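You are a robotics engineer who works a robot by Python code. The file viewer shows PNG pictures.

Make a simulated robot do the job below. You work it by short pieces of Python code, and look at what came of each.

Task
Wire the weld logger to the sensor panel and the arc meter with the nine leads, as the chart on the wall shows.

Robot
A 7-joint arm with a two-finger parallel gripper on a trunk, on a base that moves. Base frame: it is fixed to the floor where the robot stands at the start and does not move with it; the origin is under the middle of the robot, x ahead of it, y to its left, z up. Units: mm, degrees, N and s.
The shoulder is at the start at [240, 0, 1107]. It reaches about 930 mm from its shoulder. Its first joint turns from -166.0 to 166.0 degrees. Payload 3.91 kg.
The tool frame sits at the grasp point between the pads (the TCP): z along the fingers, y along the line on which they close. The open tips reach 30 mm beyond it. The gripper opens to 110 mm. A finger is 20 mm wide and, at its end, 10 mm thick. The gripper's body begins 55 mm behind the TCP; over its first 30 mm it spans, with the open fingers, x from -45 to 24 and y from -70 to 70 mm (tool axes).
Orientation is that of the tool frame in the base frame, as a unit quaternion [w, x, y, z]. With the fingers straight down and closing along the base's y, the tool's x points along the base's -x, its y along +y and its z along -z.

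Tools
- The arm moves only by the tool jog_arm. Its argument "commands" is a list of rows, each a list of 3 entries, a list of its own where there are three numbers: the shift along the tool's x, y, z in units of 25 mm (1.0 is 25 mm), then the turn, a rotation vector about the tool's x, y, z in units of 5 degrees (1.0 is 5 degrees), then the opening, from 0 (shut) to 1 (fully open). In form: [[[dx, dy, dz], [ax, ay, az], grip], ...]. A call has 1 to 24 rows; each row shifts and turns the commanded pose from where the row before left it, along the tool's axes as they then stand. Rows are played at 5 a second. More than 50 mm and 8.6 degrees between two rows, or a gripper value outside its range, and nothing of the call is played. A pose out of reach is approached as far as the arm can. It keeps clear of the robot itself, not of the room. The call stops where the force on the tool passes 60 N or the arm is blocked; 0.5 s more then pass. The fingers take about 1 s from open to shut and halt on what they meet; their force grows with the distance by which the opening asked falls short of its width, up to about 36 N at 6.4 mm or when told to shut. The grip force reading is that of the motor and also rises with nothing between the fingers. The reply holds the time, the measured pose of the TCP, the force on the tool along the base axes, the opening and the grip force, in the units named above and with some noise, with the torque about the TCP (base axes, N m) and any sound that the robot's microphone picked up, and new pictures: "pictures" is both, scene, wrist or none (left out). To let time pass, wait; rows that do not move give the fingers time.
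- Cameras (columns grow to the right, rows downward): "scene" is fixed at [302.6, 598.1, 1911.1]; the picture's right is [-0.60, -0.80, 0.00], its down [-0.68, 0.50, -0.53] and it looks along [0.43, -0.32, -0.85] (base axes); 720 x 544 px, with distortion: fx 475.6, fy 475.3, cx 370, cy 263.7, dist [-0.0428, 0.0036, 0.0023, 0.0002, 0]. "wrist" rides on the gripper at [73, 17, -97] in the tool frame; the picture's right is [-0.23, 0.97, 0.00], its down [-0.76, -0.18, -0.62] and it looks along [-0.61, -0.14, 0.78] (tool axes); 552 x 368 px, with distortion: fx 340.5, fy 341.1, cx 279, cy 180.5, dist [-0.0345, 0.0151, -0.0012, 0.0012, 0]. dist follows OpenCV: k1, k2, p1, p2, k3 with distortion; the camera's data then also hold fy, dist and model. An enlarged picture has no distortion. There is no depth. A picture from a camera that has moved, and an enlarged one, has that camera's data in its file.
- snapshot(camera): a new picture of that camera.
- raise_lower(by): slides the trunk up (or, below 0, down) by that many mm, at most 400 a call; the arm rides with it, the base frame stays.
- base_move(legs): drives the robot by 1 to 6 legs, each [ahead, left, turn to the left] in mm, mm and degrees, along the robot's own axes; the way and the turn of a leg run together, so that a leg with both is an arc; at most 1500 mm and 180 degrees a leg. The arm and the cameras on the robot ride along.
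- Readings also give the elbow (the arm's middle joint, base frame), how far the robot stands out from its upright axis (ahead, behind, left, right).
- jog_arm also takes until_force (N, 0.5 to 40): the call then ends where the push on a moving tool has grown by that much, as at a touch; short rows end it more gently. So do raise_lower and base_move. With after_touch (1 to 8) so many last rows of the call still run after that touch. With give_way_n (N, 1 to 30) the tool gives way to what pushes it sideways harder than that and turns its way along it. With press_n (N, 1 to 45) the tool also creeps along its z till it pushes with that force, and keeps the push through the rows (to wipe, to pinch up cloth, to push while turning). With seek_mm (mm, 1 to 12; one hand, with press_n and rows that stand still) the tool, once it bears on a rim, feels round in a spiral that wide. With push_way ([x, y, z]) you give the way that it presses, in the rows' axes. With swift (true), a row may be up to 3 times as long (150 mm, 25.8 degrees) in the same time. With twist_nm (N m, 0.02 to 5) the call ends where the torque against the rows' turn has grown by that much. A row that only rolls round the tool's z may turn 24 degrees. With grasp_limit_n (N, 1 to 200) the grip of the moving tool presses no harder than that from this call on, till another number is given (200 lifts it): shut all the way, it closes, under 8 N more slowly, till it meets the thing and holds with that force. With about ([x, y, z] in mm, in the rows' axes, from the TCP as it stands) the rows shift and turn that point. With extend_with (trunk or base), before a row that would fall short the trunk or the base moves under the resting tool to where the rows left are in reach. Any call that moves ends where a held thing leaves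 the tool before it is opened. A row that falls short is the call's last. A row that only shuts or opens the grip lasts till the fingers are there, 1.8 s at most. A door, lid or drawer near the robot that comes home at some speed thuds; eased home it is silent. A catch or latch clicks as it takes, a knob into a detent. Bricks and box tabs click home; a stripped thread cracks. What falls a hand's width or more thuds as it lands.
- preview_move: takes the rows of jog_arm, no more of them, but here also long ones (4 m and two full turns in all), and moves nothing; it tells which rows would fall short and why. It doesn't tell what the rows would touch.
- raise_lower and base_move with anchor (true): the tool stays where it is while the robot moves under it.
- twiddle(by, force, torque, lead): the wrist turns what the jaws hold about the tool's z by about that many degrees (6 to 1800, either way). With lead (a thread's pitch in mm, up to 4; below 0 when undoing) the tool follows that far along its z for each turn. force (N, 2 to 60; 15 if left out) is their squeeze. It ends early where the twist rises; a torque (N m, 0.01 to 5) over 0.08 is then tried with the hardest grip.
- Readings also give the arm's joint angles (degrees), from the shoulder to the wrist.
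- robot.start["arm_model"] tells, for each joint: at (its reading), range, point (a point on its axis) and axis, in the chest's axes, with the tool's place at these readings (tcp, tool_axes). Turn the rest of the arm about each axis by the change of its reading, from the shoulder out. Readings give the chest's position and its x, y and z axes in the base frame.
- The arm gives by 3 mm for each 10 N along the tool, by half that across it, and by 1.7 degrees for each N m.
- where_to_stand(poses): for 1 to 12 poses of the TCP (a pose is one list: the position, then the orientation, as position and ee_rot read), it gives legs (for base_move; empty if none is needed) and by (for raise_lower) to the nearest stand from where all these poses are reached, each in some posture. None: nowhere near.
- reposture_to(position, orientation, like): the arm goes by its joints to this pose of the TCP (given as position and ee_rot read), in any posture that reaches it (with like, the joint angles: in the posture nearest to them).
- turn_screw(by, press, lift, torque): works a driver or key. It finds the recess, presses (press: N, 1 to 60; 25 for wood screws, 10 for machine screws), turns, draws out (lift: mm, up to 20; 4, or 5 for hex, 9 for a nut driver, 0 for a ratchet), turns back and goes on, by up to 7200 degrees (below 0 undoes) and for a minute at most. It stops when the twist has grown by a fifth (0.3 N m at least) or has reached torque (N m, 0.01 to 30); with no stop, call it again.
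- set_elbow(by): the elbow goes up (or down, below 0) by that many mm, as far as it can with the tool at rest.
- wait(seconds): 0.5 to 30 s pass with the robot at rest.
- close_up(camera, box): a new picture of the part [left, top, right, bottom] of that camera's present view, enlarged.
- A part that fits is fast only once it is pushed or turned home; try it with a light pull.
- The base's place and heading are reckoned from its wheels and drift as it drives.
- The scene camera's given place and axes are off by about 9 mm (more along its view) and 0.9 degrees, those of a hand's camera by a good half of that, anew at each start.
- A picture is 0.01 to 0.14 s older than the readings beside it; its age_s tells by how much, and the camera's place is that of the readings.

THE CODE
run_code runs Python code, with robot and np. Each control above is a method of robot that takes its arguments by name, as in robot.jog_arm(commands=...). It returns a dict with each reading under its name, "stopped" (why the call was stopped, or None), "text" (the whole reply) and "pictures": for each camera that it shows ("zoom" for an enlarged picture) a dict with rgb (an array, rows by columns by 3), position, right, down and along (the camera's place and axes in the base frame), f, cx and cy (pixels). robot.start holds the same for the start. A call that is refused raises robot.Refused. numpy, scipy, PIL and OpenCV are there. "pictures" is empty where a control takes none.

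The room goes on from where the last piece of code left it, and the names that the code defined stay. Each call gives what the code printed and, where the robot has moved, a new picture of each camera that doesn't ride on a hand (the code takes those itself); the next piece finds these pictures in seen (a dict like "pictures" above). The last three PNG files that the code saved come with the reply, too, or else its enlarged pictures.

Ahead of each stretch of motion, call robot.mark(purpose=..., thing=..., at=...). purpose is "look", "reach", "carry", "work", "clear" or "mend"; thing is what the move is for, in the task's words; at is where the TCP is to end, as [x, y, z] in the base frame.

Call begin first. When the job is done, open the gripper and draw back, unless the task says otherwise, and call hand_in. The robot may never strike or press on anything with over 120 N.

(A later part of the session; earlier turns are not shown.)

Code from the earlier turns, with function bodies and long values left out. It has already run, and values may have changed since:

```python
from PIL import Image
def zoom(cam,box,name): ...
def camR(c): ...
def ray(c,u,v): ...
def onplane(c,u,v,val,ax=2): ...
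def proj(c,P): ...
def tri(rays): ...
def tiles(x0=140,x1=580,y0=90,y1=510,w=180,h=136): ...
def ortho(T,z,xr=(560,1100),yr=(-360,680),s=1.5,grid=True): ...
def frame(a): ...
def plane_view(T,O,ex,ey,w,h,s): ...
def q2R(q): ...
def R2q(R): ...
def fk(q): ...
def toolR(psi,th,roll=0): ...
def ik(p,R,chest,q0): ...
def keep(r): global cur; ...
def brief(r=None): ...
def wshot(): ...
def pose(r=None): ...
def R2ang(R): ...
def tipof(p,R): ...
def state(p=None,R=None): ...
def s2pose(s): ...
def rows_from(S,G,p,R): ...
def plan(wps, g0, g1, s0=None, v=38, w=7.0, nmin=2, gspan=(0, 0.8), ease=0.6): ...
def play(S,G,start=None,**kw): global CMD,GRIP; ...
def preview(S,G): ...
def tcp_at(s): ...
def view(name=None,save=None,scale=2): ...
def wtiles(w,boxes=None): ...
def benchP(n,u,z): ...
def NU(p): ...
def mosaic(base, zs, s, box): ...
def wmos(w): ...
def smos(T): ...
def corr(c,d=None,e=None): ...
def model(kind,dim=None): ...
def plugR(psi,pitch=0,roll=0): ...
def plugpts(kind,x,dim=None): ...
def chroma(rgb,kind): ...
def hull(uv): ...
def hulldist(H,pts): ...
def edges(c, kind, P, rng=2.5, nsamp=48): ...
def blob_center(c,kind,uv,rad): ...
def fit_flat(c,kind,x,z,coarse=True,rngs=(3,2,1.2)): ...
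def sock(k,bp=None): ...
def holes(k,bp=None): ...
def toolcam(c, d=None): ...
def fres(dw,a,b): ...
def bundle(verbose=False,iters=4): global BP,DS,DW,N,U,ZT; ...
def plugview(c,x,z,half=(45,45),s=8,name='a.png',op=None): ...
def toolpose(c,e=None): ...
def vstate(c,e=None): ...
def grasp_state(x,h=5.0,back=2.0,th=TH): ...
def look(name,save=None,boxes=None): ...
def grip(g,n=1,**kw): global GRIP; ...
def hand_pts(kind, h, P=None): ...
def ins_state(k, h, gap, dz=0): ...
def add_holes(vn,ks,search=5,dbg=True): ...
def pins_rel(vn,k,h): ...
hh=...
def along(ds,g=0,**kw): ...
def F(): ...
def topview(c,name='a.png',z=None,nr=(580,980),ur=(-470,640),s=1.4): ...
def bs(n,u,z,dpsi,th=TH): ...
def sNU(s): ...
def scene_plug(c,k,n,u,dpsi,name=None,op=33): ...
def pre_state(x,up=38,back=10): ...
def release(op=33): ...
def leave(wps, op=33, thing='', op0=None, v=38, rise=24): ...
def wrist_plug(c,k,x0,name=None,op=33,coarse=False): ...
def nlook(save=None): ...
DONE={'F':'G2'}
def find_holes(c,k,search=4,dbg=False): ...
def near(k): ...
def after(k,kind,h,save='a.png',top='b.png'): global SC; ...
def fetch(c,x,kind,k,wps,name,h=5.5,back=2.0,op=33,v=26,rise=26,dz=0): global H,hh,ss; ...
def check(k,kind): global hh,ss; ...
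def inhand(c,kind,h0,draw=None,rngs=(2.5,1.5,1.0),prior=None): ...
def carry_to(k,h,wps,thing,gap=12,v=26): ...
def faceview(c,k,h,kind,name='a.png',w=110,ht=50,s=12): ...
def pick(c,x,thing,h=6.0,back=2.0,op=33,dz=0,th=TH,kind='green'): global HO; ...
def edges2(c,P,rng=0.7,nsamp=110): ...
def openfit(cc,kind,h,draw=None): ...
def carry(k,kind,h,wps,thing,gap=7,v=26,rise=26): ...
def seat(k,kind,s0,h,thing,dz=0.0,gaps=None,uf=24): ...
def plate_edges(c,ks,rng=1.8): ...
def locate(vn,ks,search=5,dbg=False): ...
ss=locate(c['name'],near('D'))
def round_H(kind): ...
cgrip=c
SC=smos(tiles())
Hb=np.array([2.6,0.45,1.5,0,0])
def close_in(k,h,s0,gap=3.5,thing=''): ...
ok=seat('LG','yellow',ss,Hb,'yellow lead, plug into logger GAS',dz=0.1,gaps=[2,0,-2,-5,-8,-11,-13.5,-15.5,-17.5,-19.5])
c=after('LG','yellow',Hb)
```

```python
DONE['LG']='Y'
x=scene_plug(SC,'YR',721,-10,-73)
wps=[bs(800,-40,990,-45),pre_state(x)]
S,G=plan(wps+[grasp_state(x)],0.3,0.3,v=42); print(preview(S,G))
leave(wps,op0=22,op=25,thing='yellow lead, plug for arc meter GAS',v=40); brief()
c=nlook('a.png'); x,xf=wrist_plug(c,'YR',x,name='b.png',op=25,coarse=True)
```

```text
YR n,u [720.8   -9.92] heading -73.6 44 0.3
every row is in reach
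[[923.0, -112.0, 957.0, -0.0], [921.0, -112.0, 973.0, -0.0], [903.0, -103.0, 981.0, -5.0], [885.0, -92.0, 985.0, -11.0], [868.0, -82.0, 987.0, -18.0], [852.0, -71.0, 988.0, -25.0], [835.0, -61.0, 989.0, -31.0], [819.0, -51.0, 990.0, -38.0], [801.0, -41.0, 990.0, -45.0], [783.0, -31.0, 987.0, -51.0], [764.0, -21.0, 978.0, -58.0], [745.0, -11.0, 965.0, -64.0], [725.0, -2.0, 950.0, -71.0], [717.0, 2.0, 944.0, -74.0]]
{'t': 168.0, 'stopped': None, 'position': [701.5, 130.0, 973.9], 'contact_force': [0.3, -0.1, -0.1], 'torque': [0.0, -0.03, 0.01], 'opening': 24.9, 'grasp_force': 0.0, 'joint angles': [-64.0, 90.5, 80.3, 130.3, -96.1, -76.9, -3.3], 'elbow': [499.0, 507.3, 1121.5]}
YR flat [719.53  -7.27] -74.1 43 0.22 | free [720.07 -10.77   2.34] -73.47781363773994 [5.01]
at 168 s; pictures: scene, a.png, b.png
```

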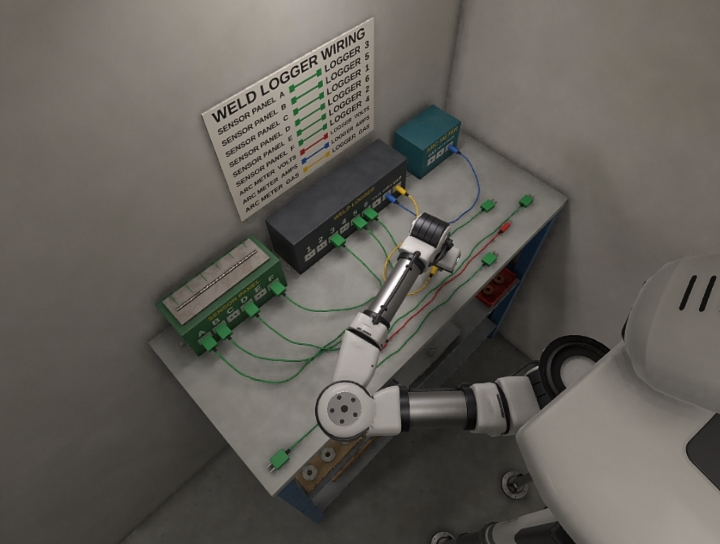

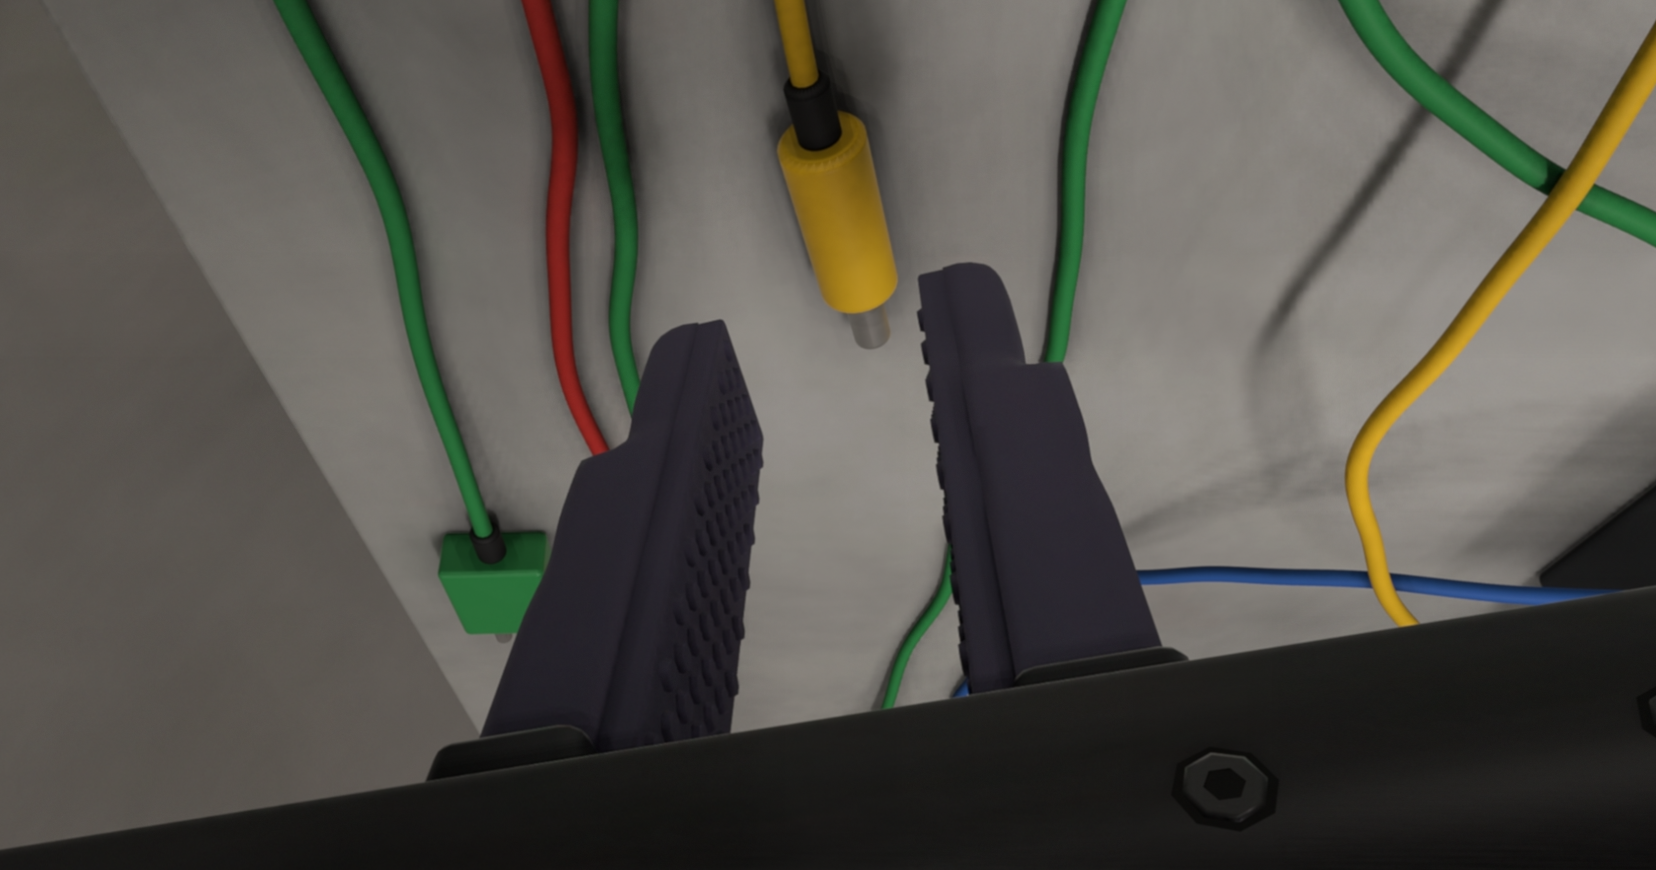

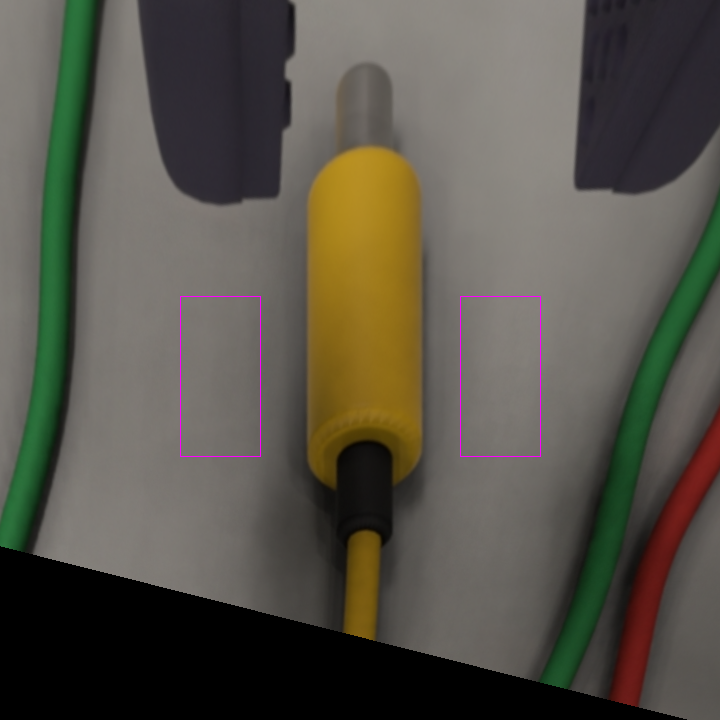

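```python
f_,l_=frame(x[2]); x[:2]+=2.0*f_[:2]
ok=pick(c,x,'yellow lead, plug for arc meter GAS',h=5.0,dz=-1.2,op=25,kind='yellow')
c,Hb=round_H('yellow'); H=Hb.copy(); print(Hb); cgrip=c
uMG=NU(sock('MG'))[1]
carry('MG','yellow',Hb,[bs(745,-110,985,-50),bs(820,-215,990,-18),bs(876,uMG,970,0)],'yellow lead, plug to arc meter GAS',v=32,rise=30)
c=check('MG','yellow'); print(pins_rel(c['name'],'MG',Hb)); inhand(c,'yellow',Hb,prior=(3,0.5,3,0.4,0.05))
SC=smos(tiles()); topview(SC,'b.png');
```

```text
down [0.17 0.99 0.1 ] None
open [1.66 0.37 1.63 0.17 0.  ] 98 0.89 [720.28  -7.32 905.47 -73.95  19.79  -0.19]
opening 11.6 [0.41 0.03 0.1 ]
in hand [0.41 0.47 2.57 0.53 0.  ] sd [0.28 0.09 0.29 0.24 0.05] n 36 res 0.31
[1.43 0.35 1.7  0.   0.  ]
[[720.0, -7.0, 917.0, -74.0], [721.0, -12.0, 947.0, -73.0], [726.0, -36.0, 964.0, -67.0], [732.0, -64.0, 975.0, -61.0], [739.0, -92.0, 982.0, -55.0], [748.0, -118.0, 986.0, -48.0], [761.0, -143.0, 987.0, -41.0], [776.0, -166.0, 989.0, -34.0], [793.0, -188.0, 990.0, -28.0], [811.0, -207.0, 990.0, -21.0], [829.0, -223.0, 989.0, -14.0], [844.0, -235.0, 985.0, -8.0], [865.0, -248.0, 976.0, -1.0], [889.0, -253.0, 959.0, 0.0], [896.0, -252.0, 949.0, 0.0], [901.0, -252.0, 949.0, 0.0], [905.0, -252.0, 949.0, 0.0]]
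{'t': 174.3, 'stopped': None, 'position': [923.0, -100.2, 977.9], 'contact_force': [0.5, 0.1, 0.1], 'torque': [0.01, 0.02, 0.04], 'opening': 11.6, 'grasp_force': 35.6, 'joint angles': [-5.2, 101.0, 95.8, 70.0, -82.8, -83.2, -74.8], 'elbow': [668.0, 195.1, 1173.3]}
in hand [1.25 0.3  1.76 0.26 1.08] sd [0.75 0.13 0.71 0.29 1.  ] n 36 res 0.28
located [ 1.38  1.09  0.87 -0.   -0.11 -0.    0.11] holes 0 edge pts 44 med 0.006
pins [-8.34 -1.46  1.39] [ 904.34 -253.18  949.59   -0.42   20.13    0.52]
[-8.15 -1.54  0.77]
in hand [0.34 0.46 2.61 0.16 0.  ] sd [0.28 0.09 0.29 0.23 0.05] n 36 res 0.23
at 174 s; pictures: scene, a.png, b.png
```

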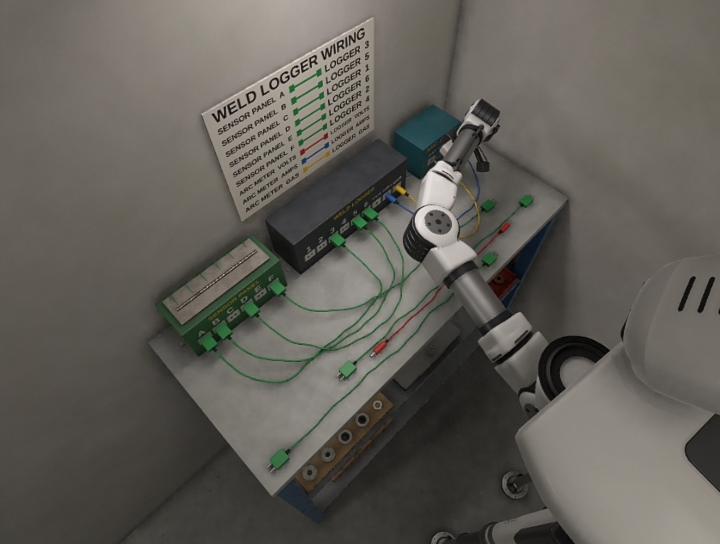

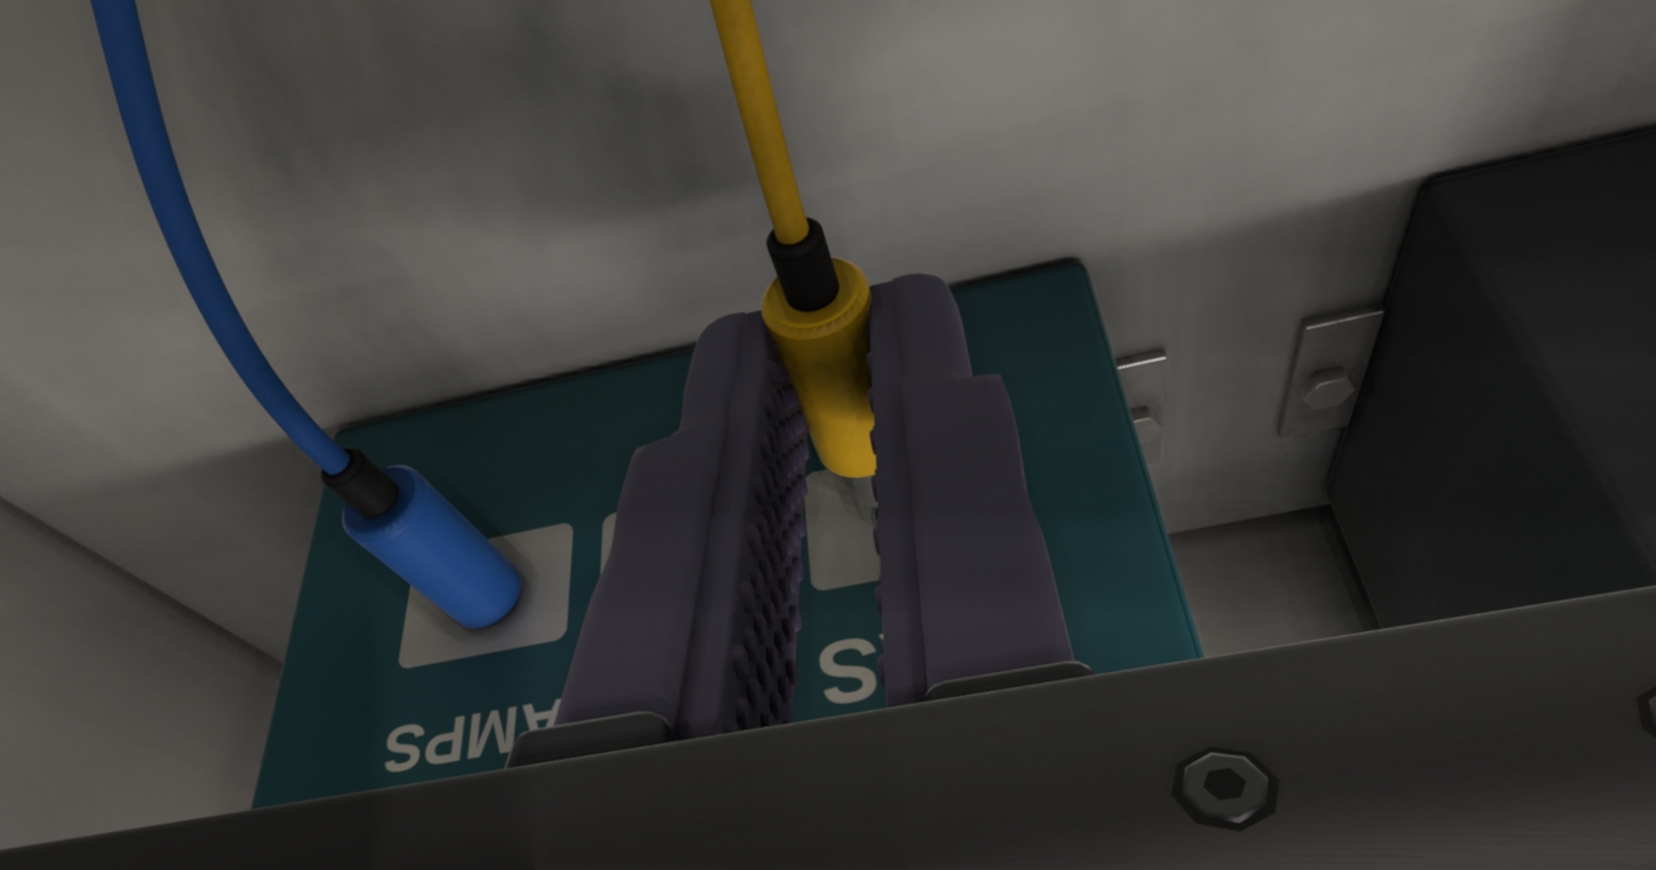

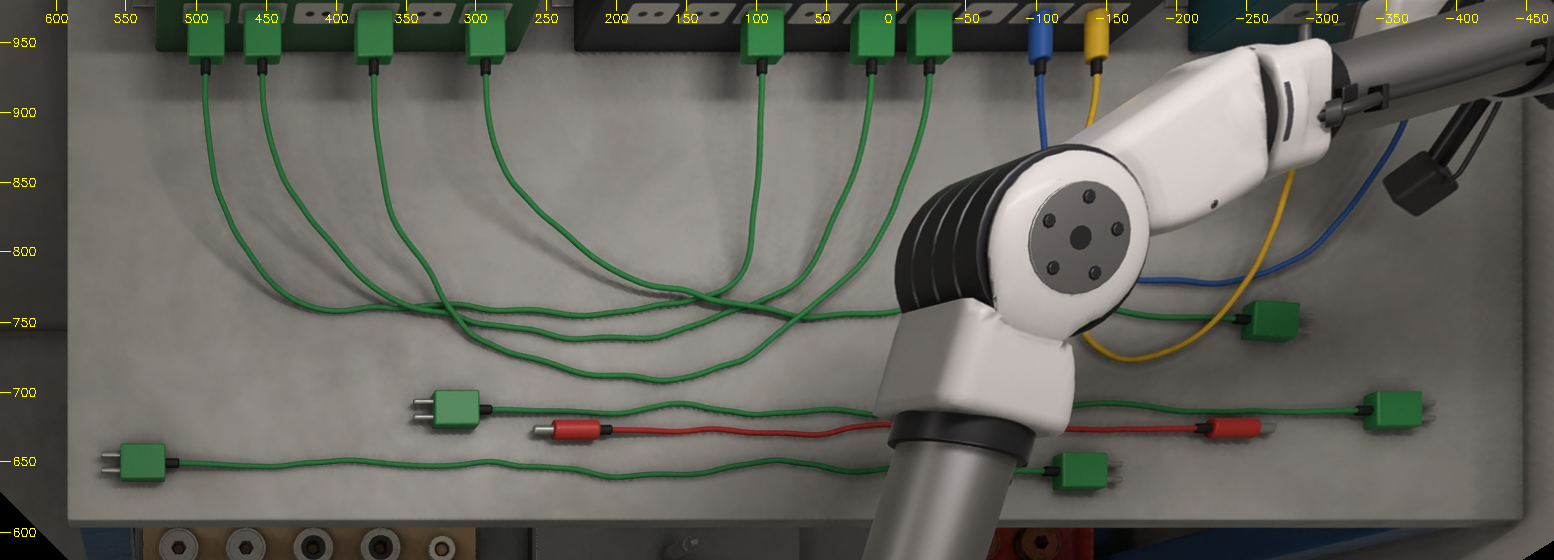

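```python
faceview(c,'MG',Hb,'yellow','c.png',w=130) 
ok=seat('MG','yellow',ss,Hb,'yellow lead, plug into arc meter GAS',dz=0.1,gaps=[5.5,3.5,1.5,-0.5,-2.5,-5,-8,-11,-13.5,-15.5,-17.5,-19.5]); print(ok)
c=after('MG','yellow',Hb); print(pins_rel(c['name'],'MG',Hb))
```

```text
push [-13.4   4.1   0.8] moved 22.7 None | heard: snap
pull [ 7.03 -1.6   2.8 ] moved -0.5 
True
in hand [1.22 0.33 1.68 0.71 1.76] sd [0.72 0.12 0.68 0.34 1.04] n 36 res 0.23
located [ 1.87 -0.04  0.79 -0.02 -0.07  0.03  0.1 ] holes 0 edge pts 63 med 0.007
pin tips past the face [13.58  0.63  1.43]
[13.81  0.27  0.53]
at 179 s; pictures: scene, c.png, a.png, b.png
```

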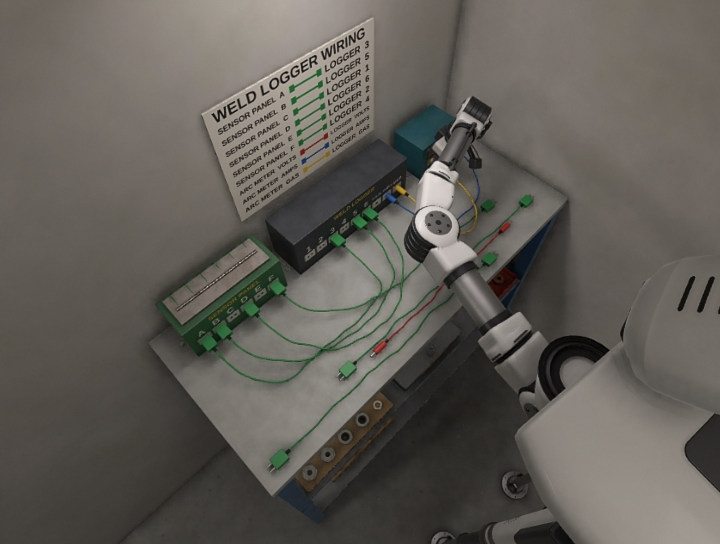

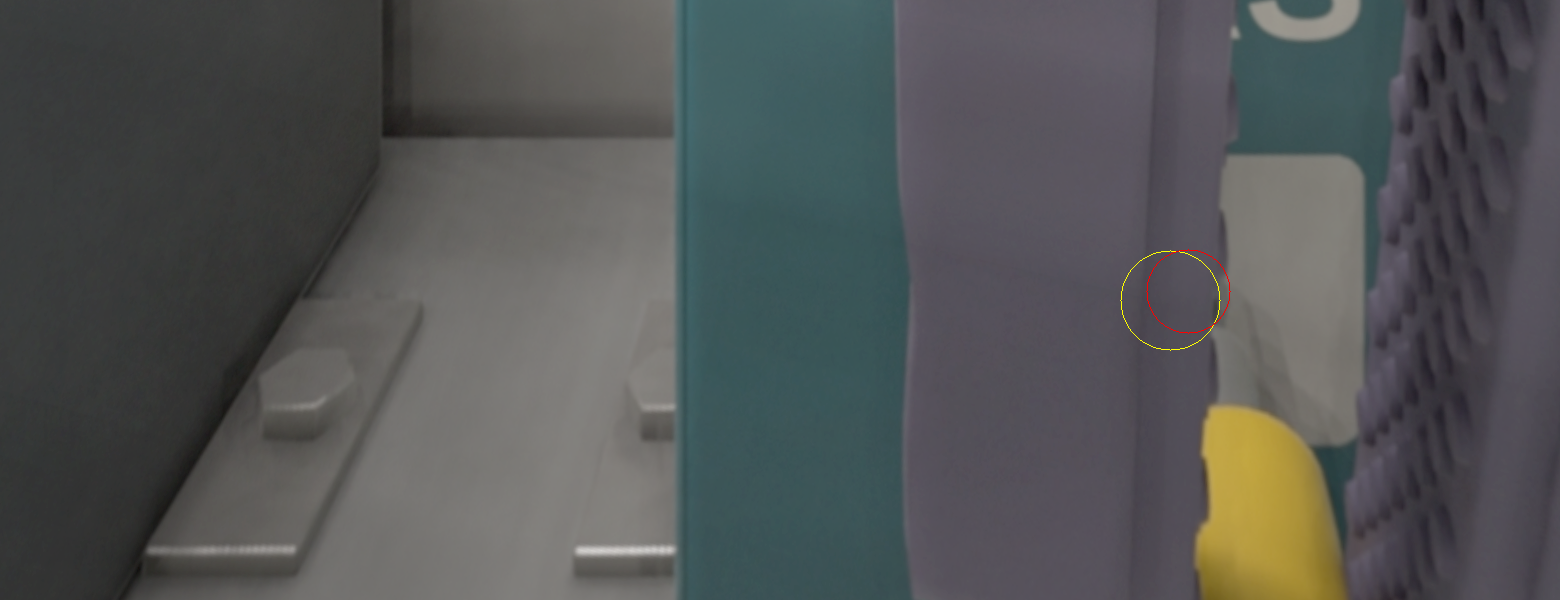

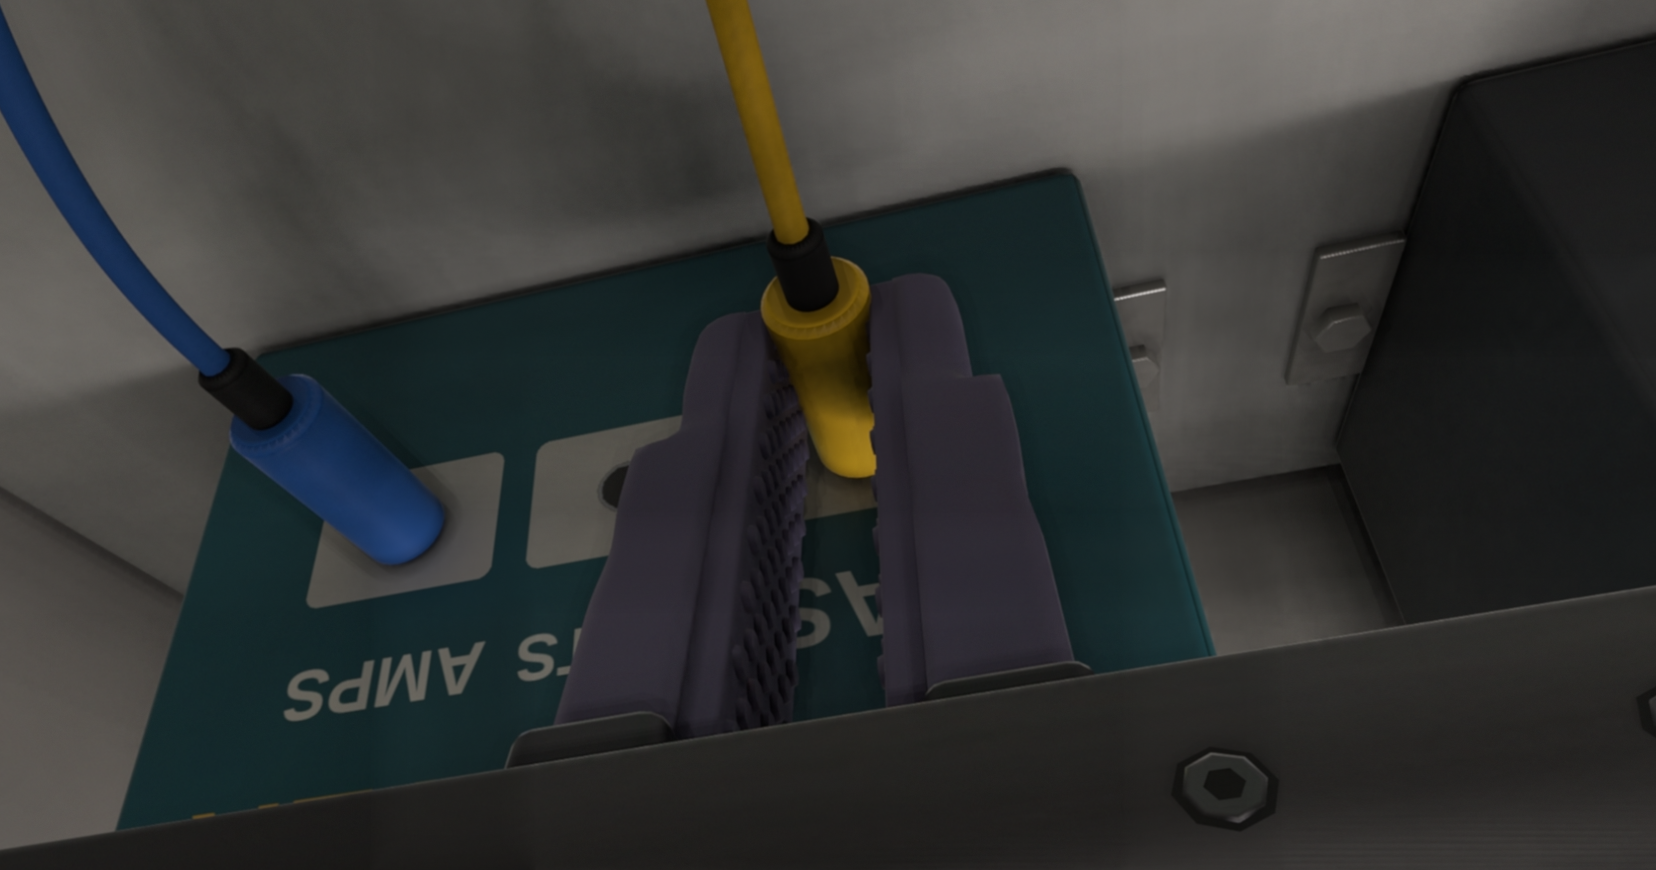

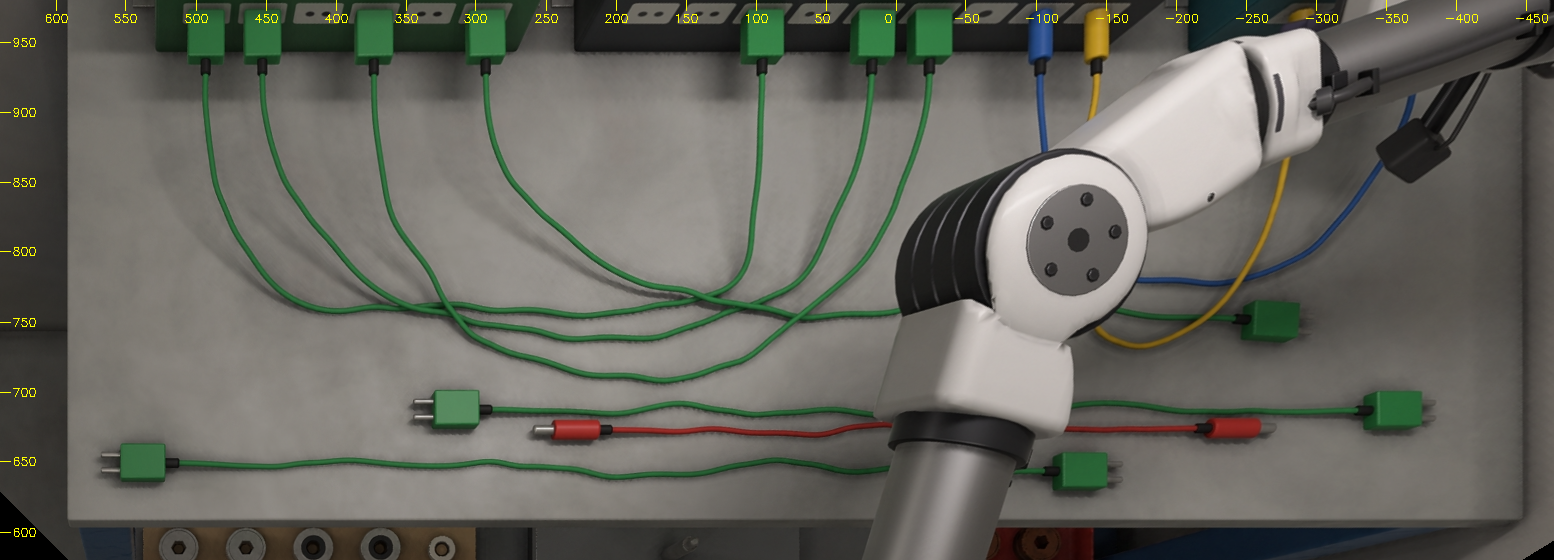

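```python
DONE['MG']='Y'
x=scene_plug(SC,'G5L',687,316,90,name='c.png')
wps=[bs(860,-100,1005,22),bs(735,190,1000,68),pre_state(x)]
S,G=plan(wps+[grasp_state(x)],0.3,0.3,v=48,w=8); print(len(S),preview(S,G))
leave(wps,op0=22,op=33,thing='fifth green lead, plug for sensor panel C',v=44); brief()
c=nlook('a.png'); x,xf=wrist_plug(c,'G5L',x,op=33,coarse=True)
SC=smos(tiles()); topview(SC,'b.png');
```

```text
G5L n,u [687.14 315.31] heading 90.0 45 0.07
16 every row is in reach
[[925.0, -251.0, 957.0, 0.0], [923.0, -251.0, 972.0, 0.0], [908.0, -224.0, 990.0, 4.0], [892.0, -184.0, 998.0, 10.0], [877.0, -143.0, 1003.0, 16.0], [861.0, -102.0, 1005.0, 22.0], [844.0, -62.0, 1005.0, 28.0], [826.0, -21.0, 1005.0, 34.0], [809.0, 19.0, 1004.0, 40.0], [791.0, 59.0, 1004.0, 46.0], [774.0, 100.0, 1003.0, 53.0], [756.0, 140.0, 1002.0, 59.0], [739.0, 180.0, 1000.0, 66.0], [723.0, 219.0, 994.0, 73.0], [707.0, 255.0, 976.0, 80.0], [693.0, 290.0, 953.0, 87.0], [687.0, 303.0, 944.0, 90.0]]
{'t': 183.6, 'stopped': None, 'position': [624.7, 403.8, 978.4], 'contact_force': [0.0, -0.7, 0.8], 'torque': [-0.02, 0.0, -0.01], 'opening': 32.5, 'grasp_force': 0.1, 'joint angles': [-89.6, 106.4, 86.5, 131.3, -92.7, -98.1, -140.6], 'elbow': [349.9, 542.8, 1211.8]}
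G5L flat [687.74 316.01] 89.8 44 0.08 | free [687.87 316.65   5.81] 89.80400487341716 [ 0.7  -0.69]
at 184 s; pictures: scene, c.png, a.png, b.png
```

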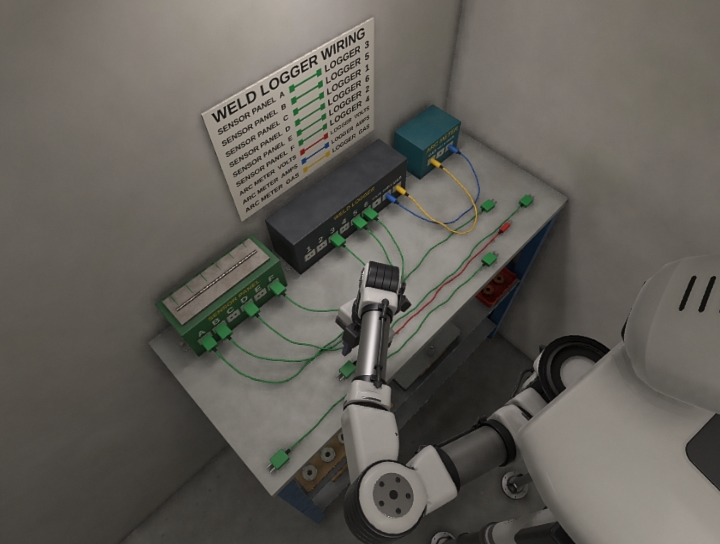

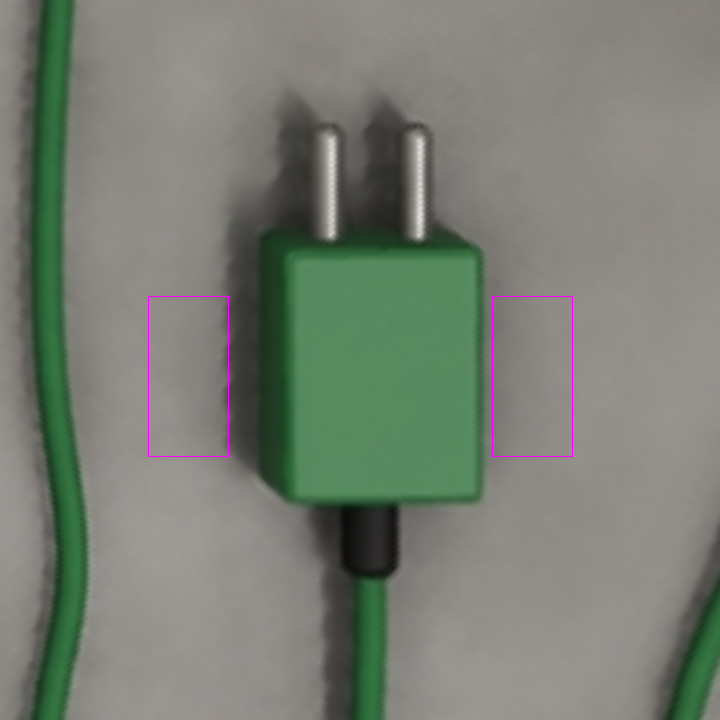

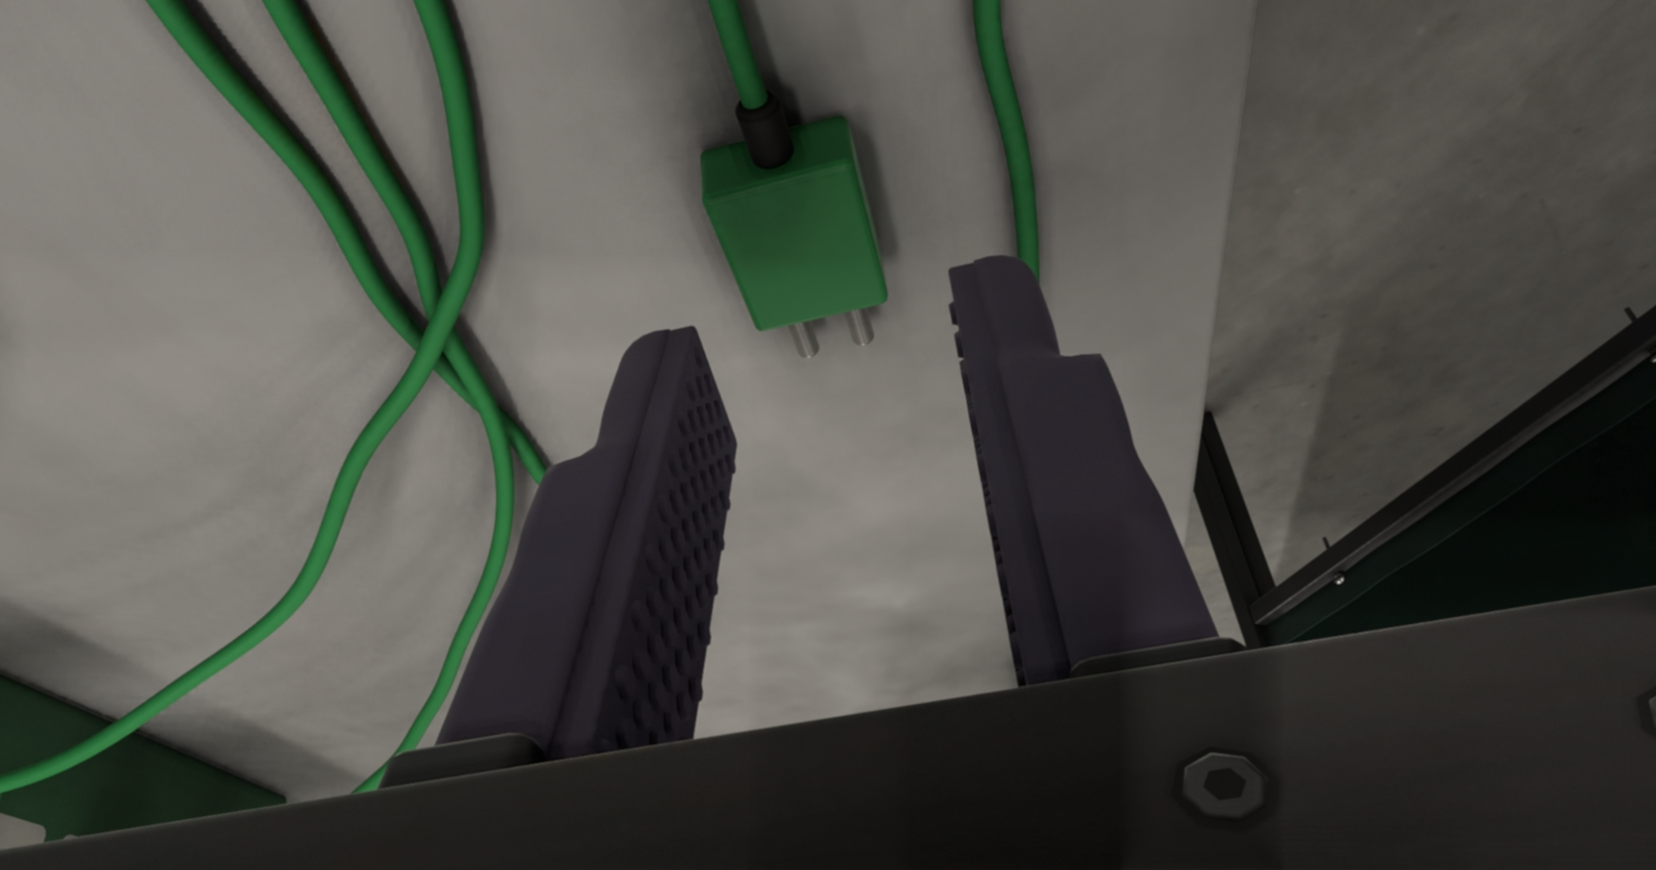

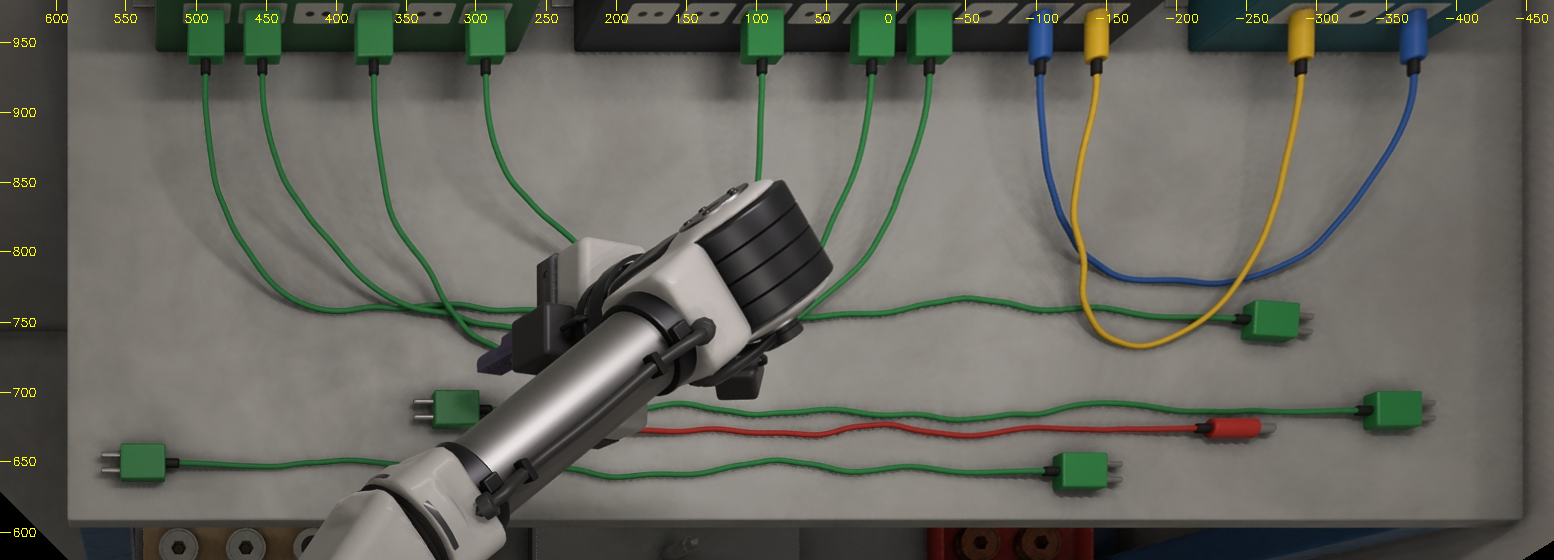

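```python
def carry(k,kind,h,wps,thing,gap=7,v=26,rise=26):
    s0=state(); tgt=ins_state(k,h,gap+8,dz=0.5); up=s0.copy(); up[2]+=rise
    robot.mark(purpose='carry',thing=thing,at=tcp_at(ins_state(k,h,gap)))
    S,G=plan(([up] if rise else [])+list(wps)+[tgt],0,0,s0=s0,v=v); S=np.vstack([S,ins_state(k,h,gap+3.5),ins_state(k,h,gap)]); print(np.array([sNU(s)[:4] for s in S]).round(0).tolist()); 
    play(S,np.zeros(len(S)),start=s0); brief()
def fetch(c,x,kind,k,wps,name,h=5.5,back=2.0,op=33,v=26,rise=26,dz=0,gap=7):
    global H,hh,ss
    if not pick(c,x,name,h=h,back=back,op=op,dz=dz): return None
    c=nlook(); H=inhand(c,kind,[back,0.2,6.5-h-0.5,0,0])
    if abs(cur['opening']-23.7)>1.0: print('odd grip'); Image.fromarray(c['rgb']).save('a.png'); return None
    carry(k,kind,[H[0],0.3,H[2],0,H[4] if abs(H[4])>1.5 else 0],wps,name,v=v,rise=rise,gap=gap)
    return check(k,kind)
uC=NU(sock('C'))[1]
c=fetch(c,x,'green','C',[bs(790,310,980,70),bs(850,350,990,36),bs(872,uC-6,982,5)],"fifth green lead, plug to sensor panel C",h=5.5,op=33,v=26,rise=30,gap=11)
SC=smos(tiles()); topview(SC,'b.png');
```

```text
down [-0.17 -0.38  0.9 ] None
opening 24.1 [-0.41 -0.03  0.6 ]
in hand [ 2.49  0.24  1.66  0.33 -0.34] sd [0.4  0.12 0.37 0.17 0.46] n 69 res 0.28
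[[689.0, 315.0, 917.0, 90.0], [691.0, 315.0, 942.0, 90.0], [711.0, 313.0, 957.0, 87.0], [734.0, 311.0, 966.0, 82.0], [759.0, 310.0, 973.0, 78.0], [783.0, 310.0, 979.0, 72.0], [802.0, 313.0, 983.0, 65.0], [817.0, 319.0, 986.0, 58.0], [830.0, 327.0, 988.0, 52.0], [840.0, 337.0, 989.0, 45.0], [848.0, 347.0, 990.0, 38.0], [854.0, 359.0, 990.0, 31.0], [858.0, 372.0, 989.0, 24.0], [862.0, 387.0, 988.0, 17.0], [866.0, 402.0, 985.0, 11.0], [874.0, 414.0, 980.0, 4.0], [887.0, 418.0, 958.0, 1.0], [892.0, 418.0, 949.0, 0.0], [897.0, 418.0, 949.0, 0.0], [900.0, 418.0, 949.0, 0.0]]
{'t': 191.0, 'stopped': None, 'position': [806.4, 560.9, 977.1], 'contact_force': [0.1, -0.4, -0.5], 'torque': [-0.03, 0.05, 0.0], 'opening': 24.1, 'grasp_force': 36.2, 'joint angles': [-84.8, 93.7, 84.3, 91.2, -87.8, -76.3, -16.9], 'elbow': [378.5, 556.0, 1131.1]}
in hand [3.06 0.13 1.03 0.58 0.88] sd [0.44 0.12 0.41 0.2  0.53] n 70 res 0.48
located [-1.49 -0.3   0.24 -0.   -0.06  0.06  0.12] holes 2 edge pts 103 med 0.012
pins [-12.81  -1.91   0.34] [898.07 416.3  949.28   0.17  20.27   0.34]
at 191 s; pictures: scene, a.png, b.png
```

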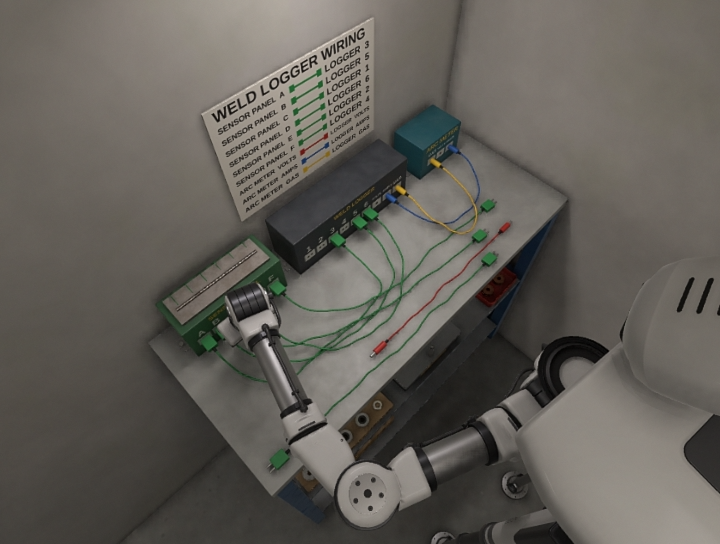

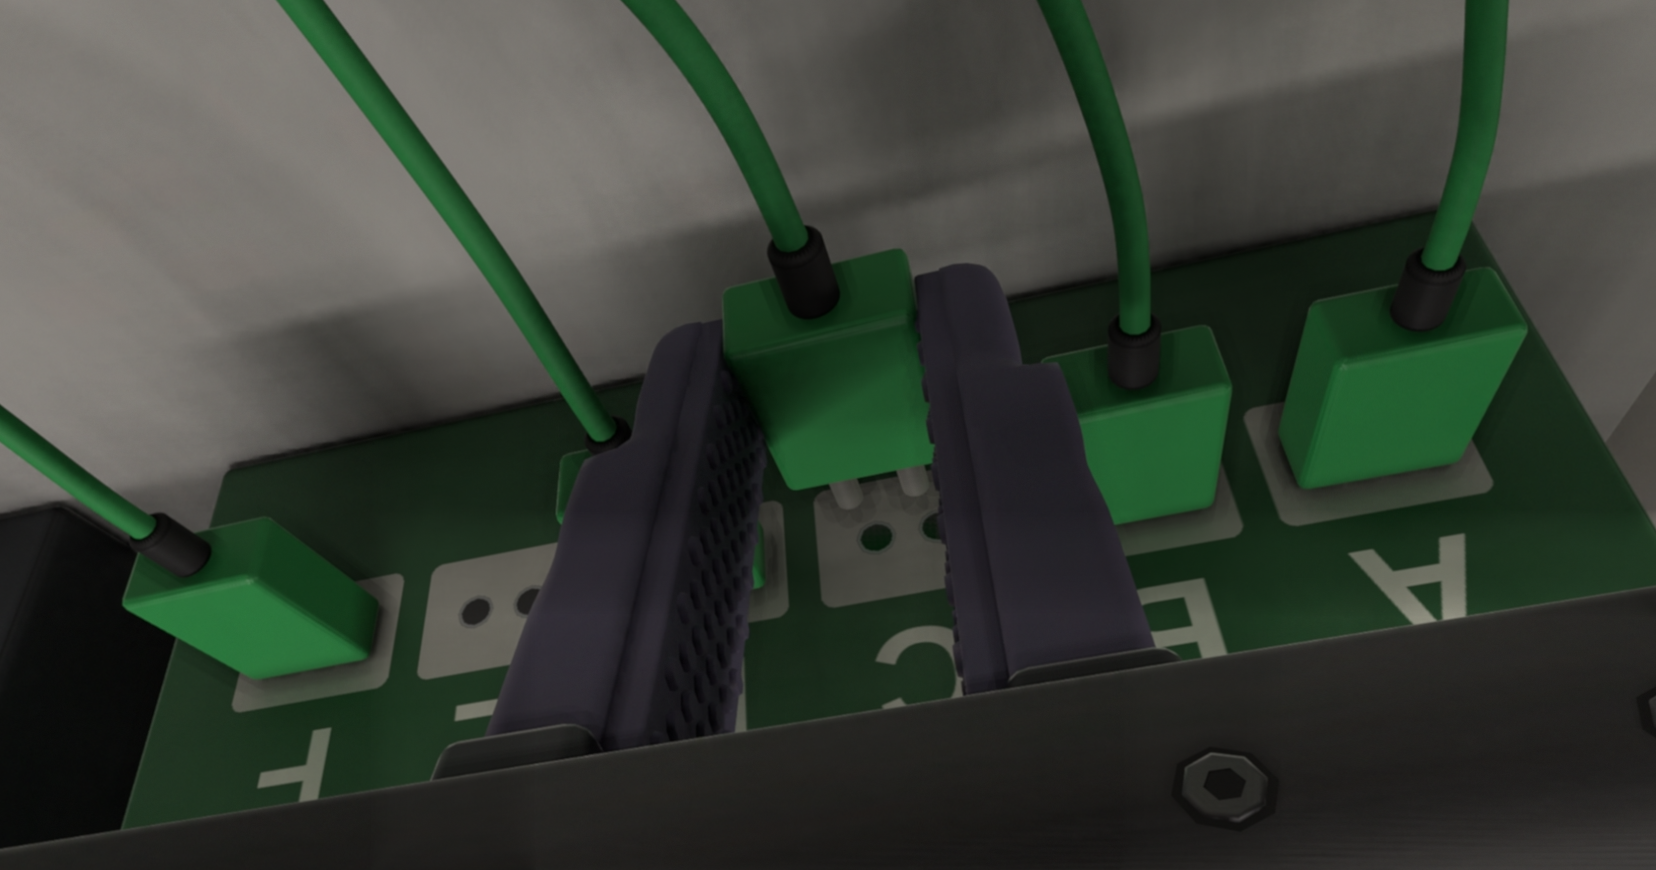

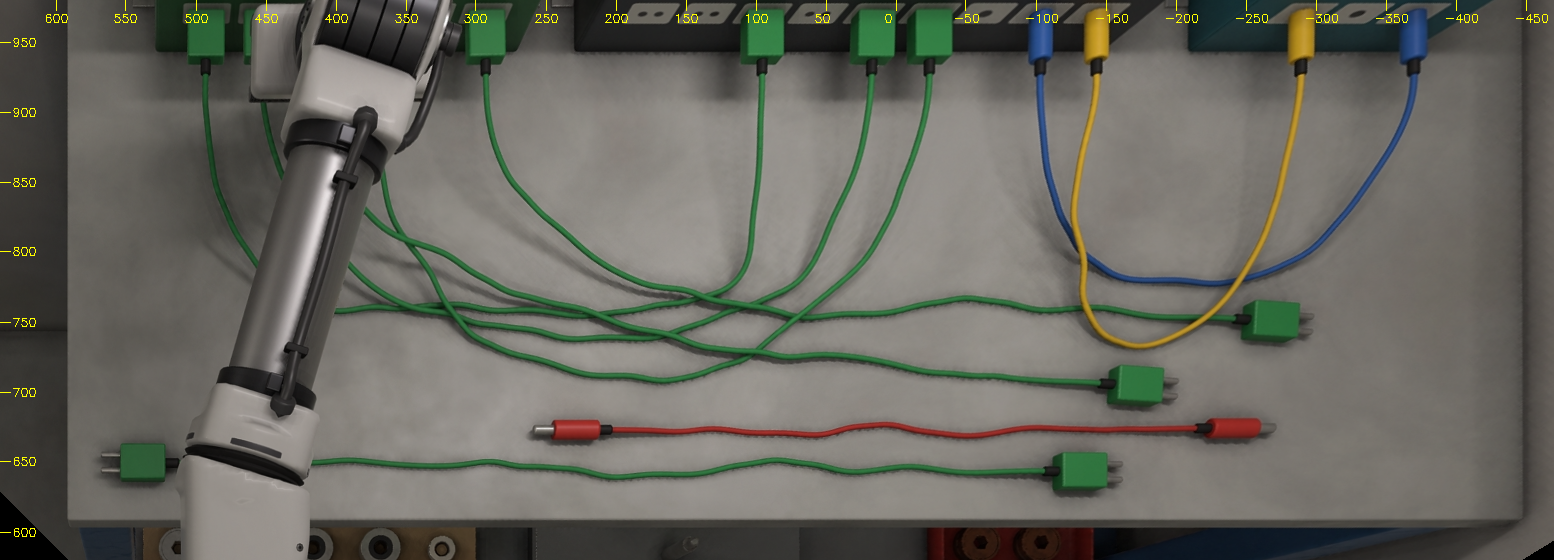

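```python
Hm=(H+hh)/2; print(pins_rel(c['name'],'C',Hm))
ok=seat('C','green',ss,Hm,"fifth green lead, plug into sensor panel C",gaps=[11,8.5,5.5,3,0.5,-2,-5,-8,-11,-13.5,-15.5,-17.5,-19.5]); print(ok)
c=after('C','green',Hm)
```

```text
[-13.09  -1.92   0.34]
push [-15.25  -3.81   1.6 ] moved 27.1 None | heard: snap
pull [ 8.05 -0.35 -0.6 ] moved -0.9 
True
in hand [2.96 0.15 1.11 0.65 0.39] sd [0.39 0.12 0.37 0.22 0.47] n 68 res 0.39
located [-0.85 -1.03  0.75  0.13 -0.1   0.05  0.1 ] holes 2 edge pts 88 med 0.016
pin tips past the face [13.94  0.33  0.3 ]
at 195 s; pictures: scene, a.png, b.png
```

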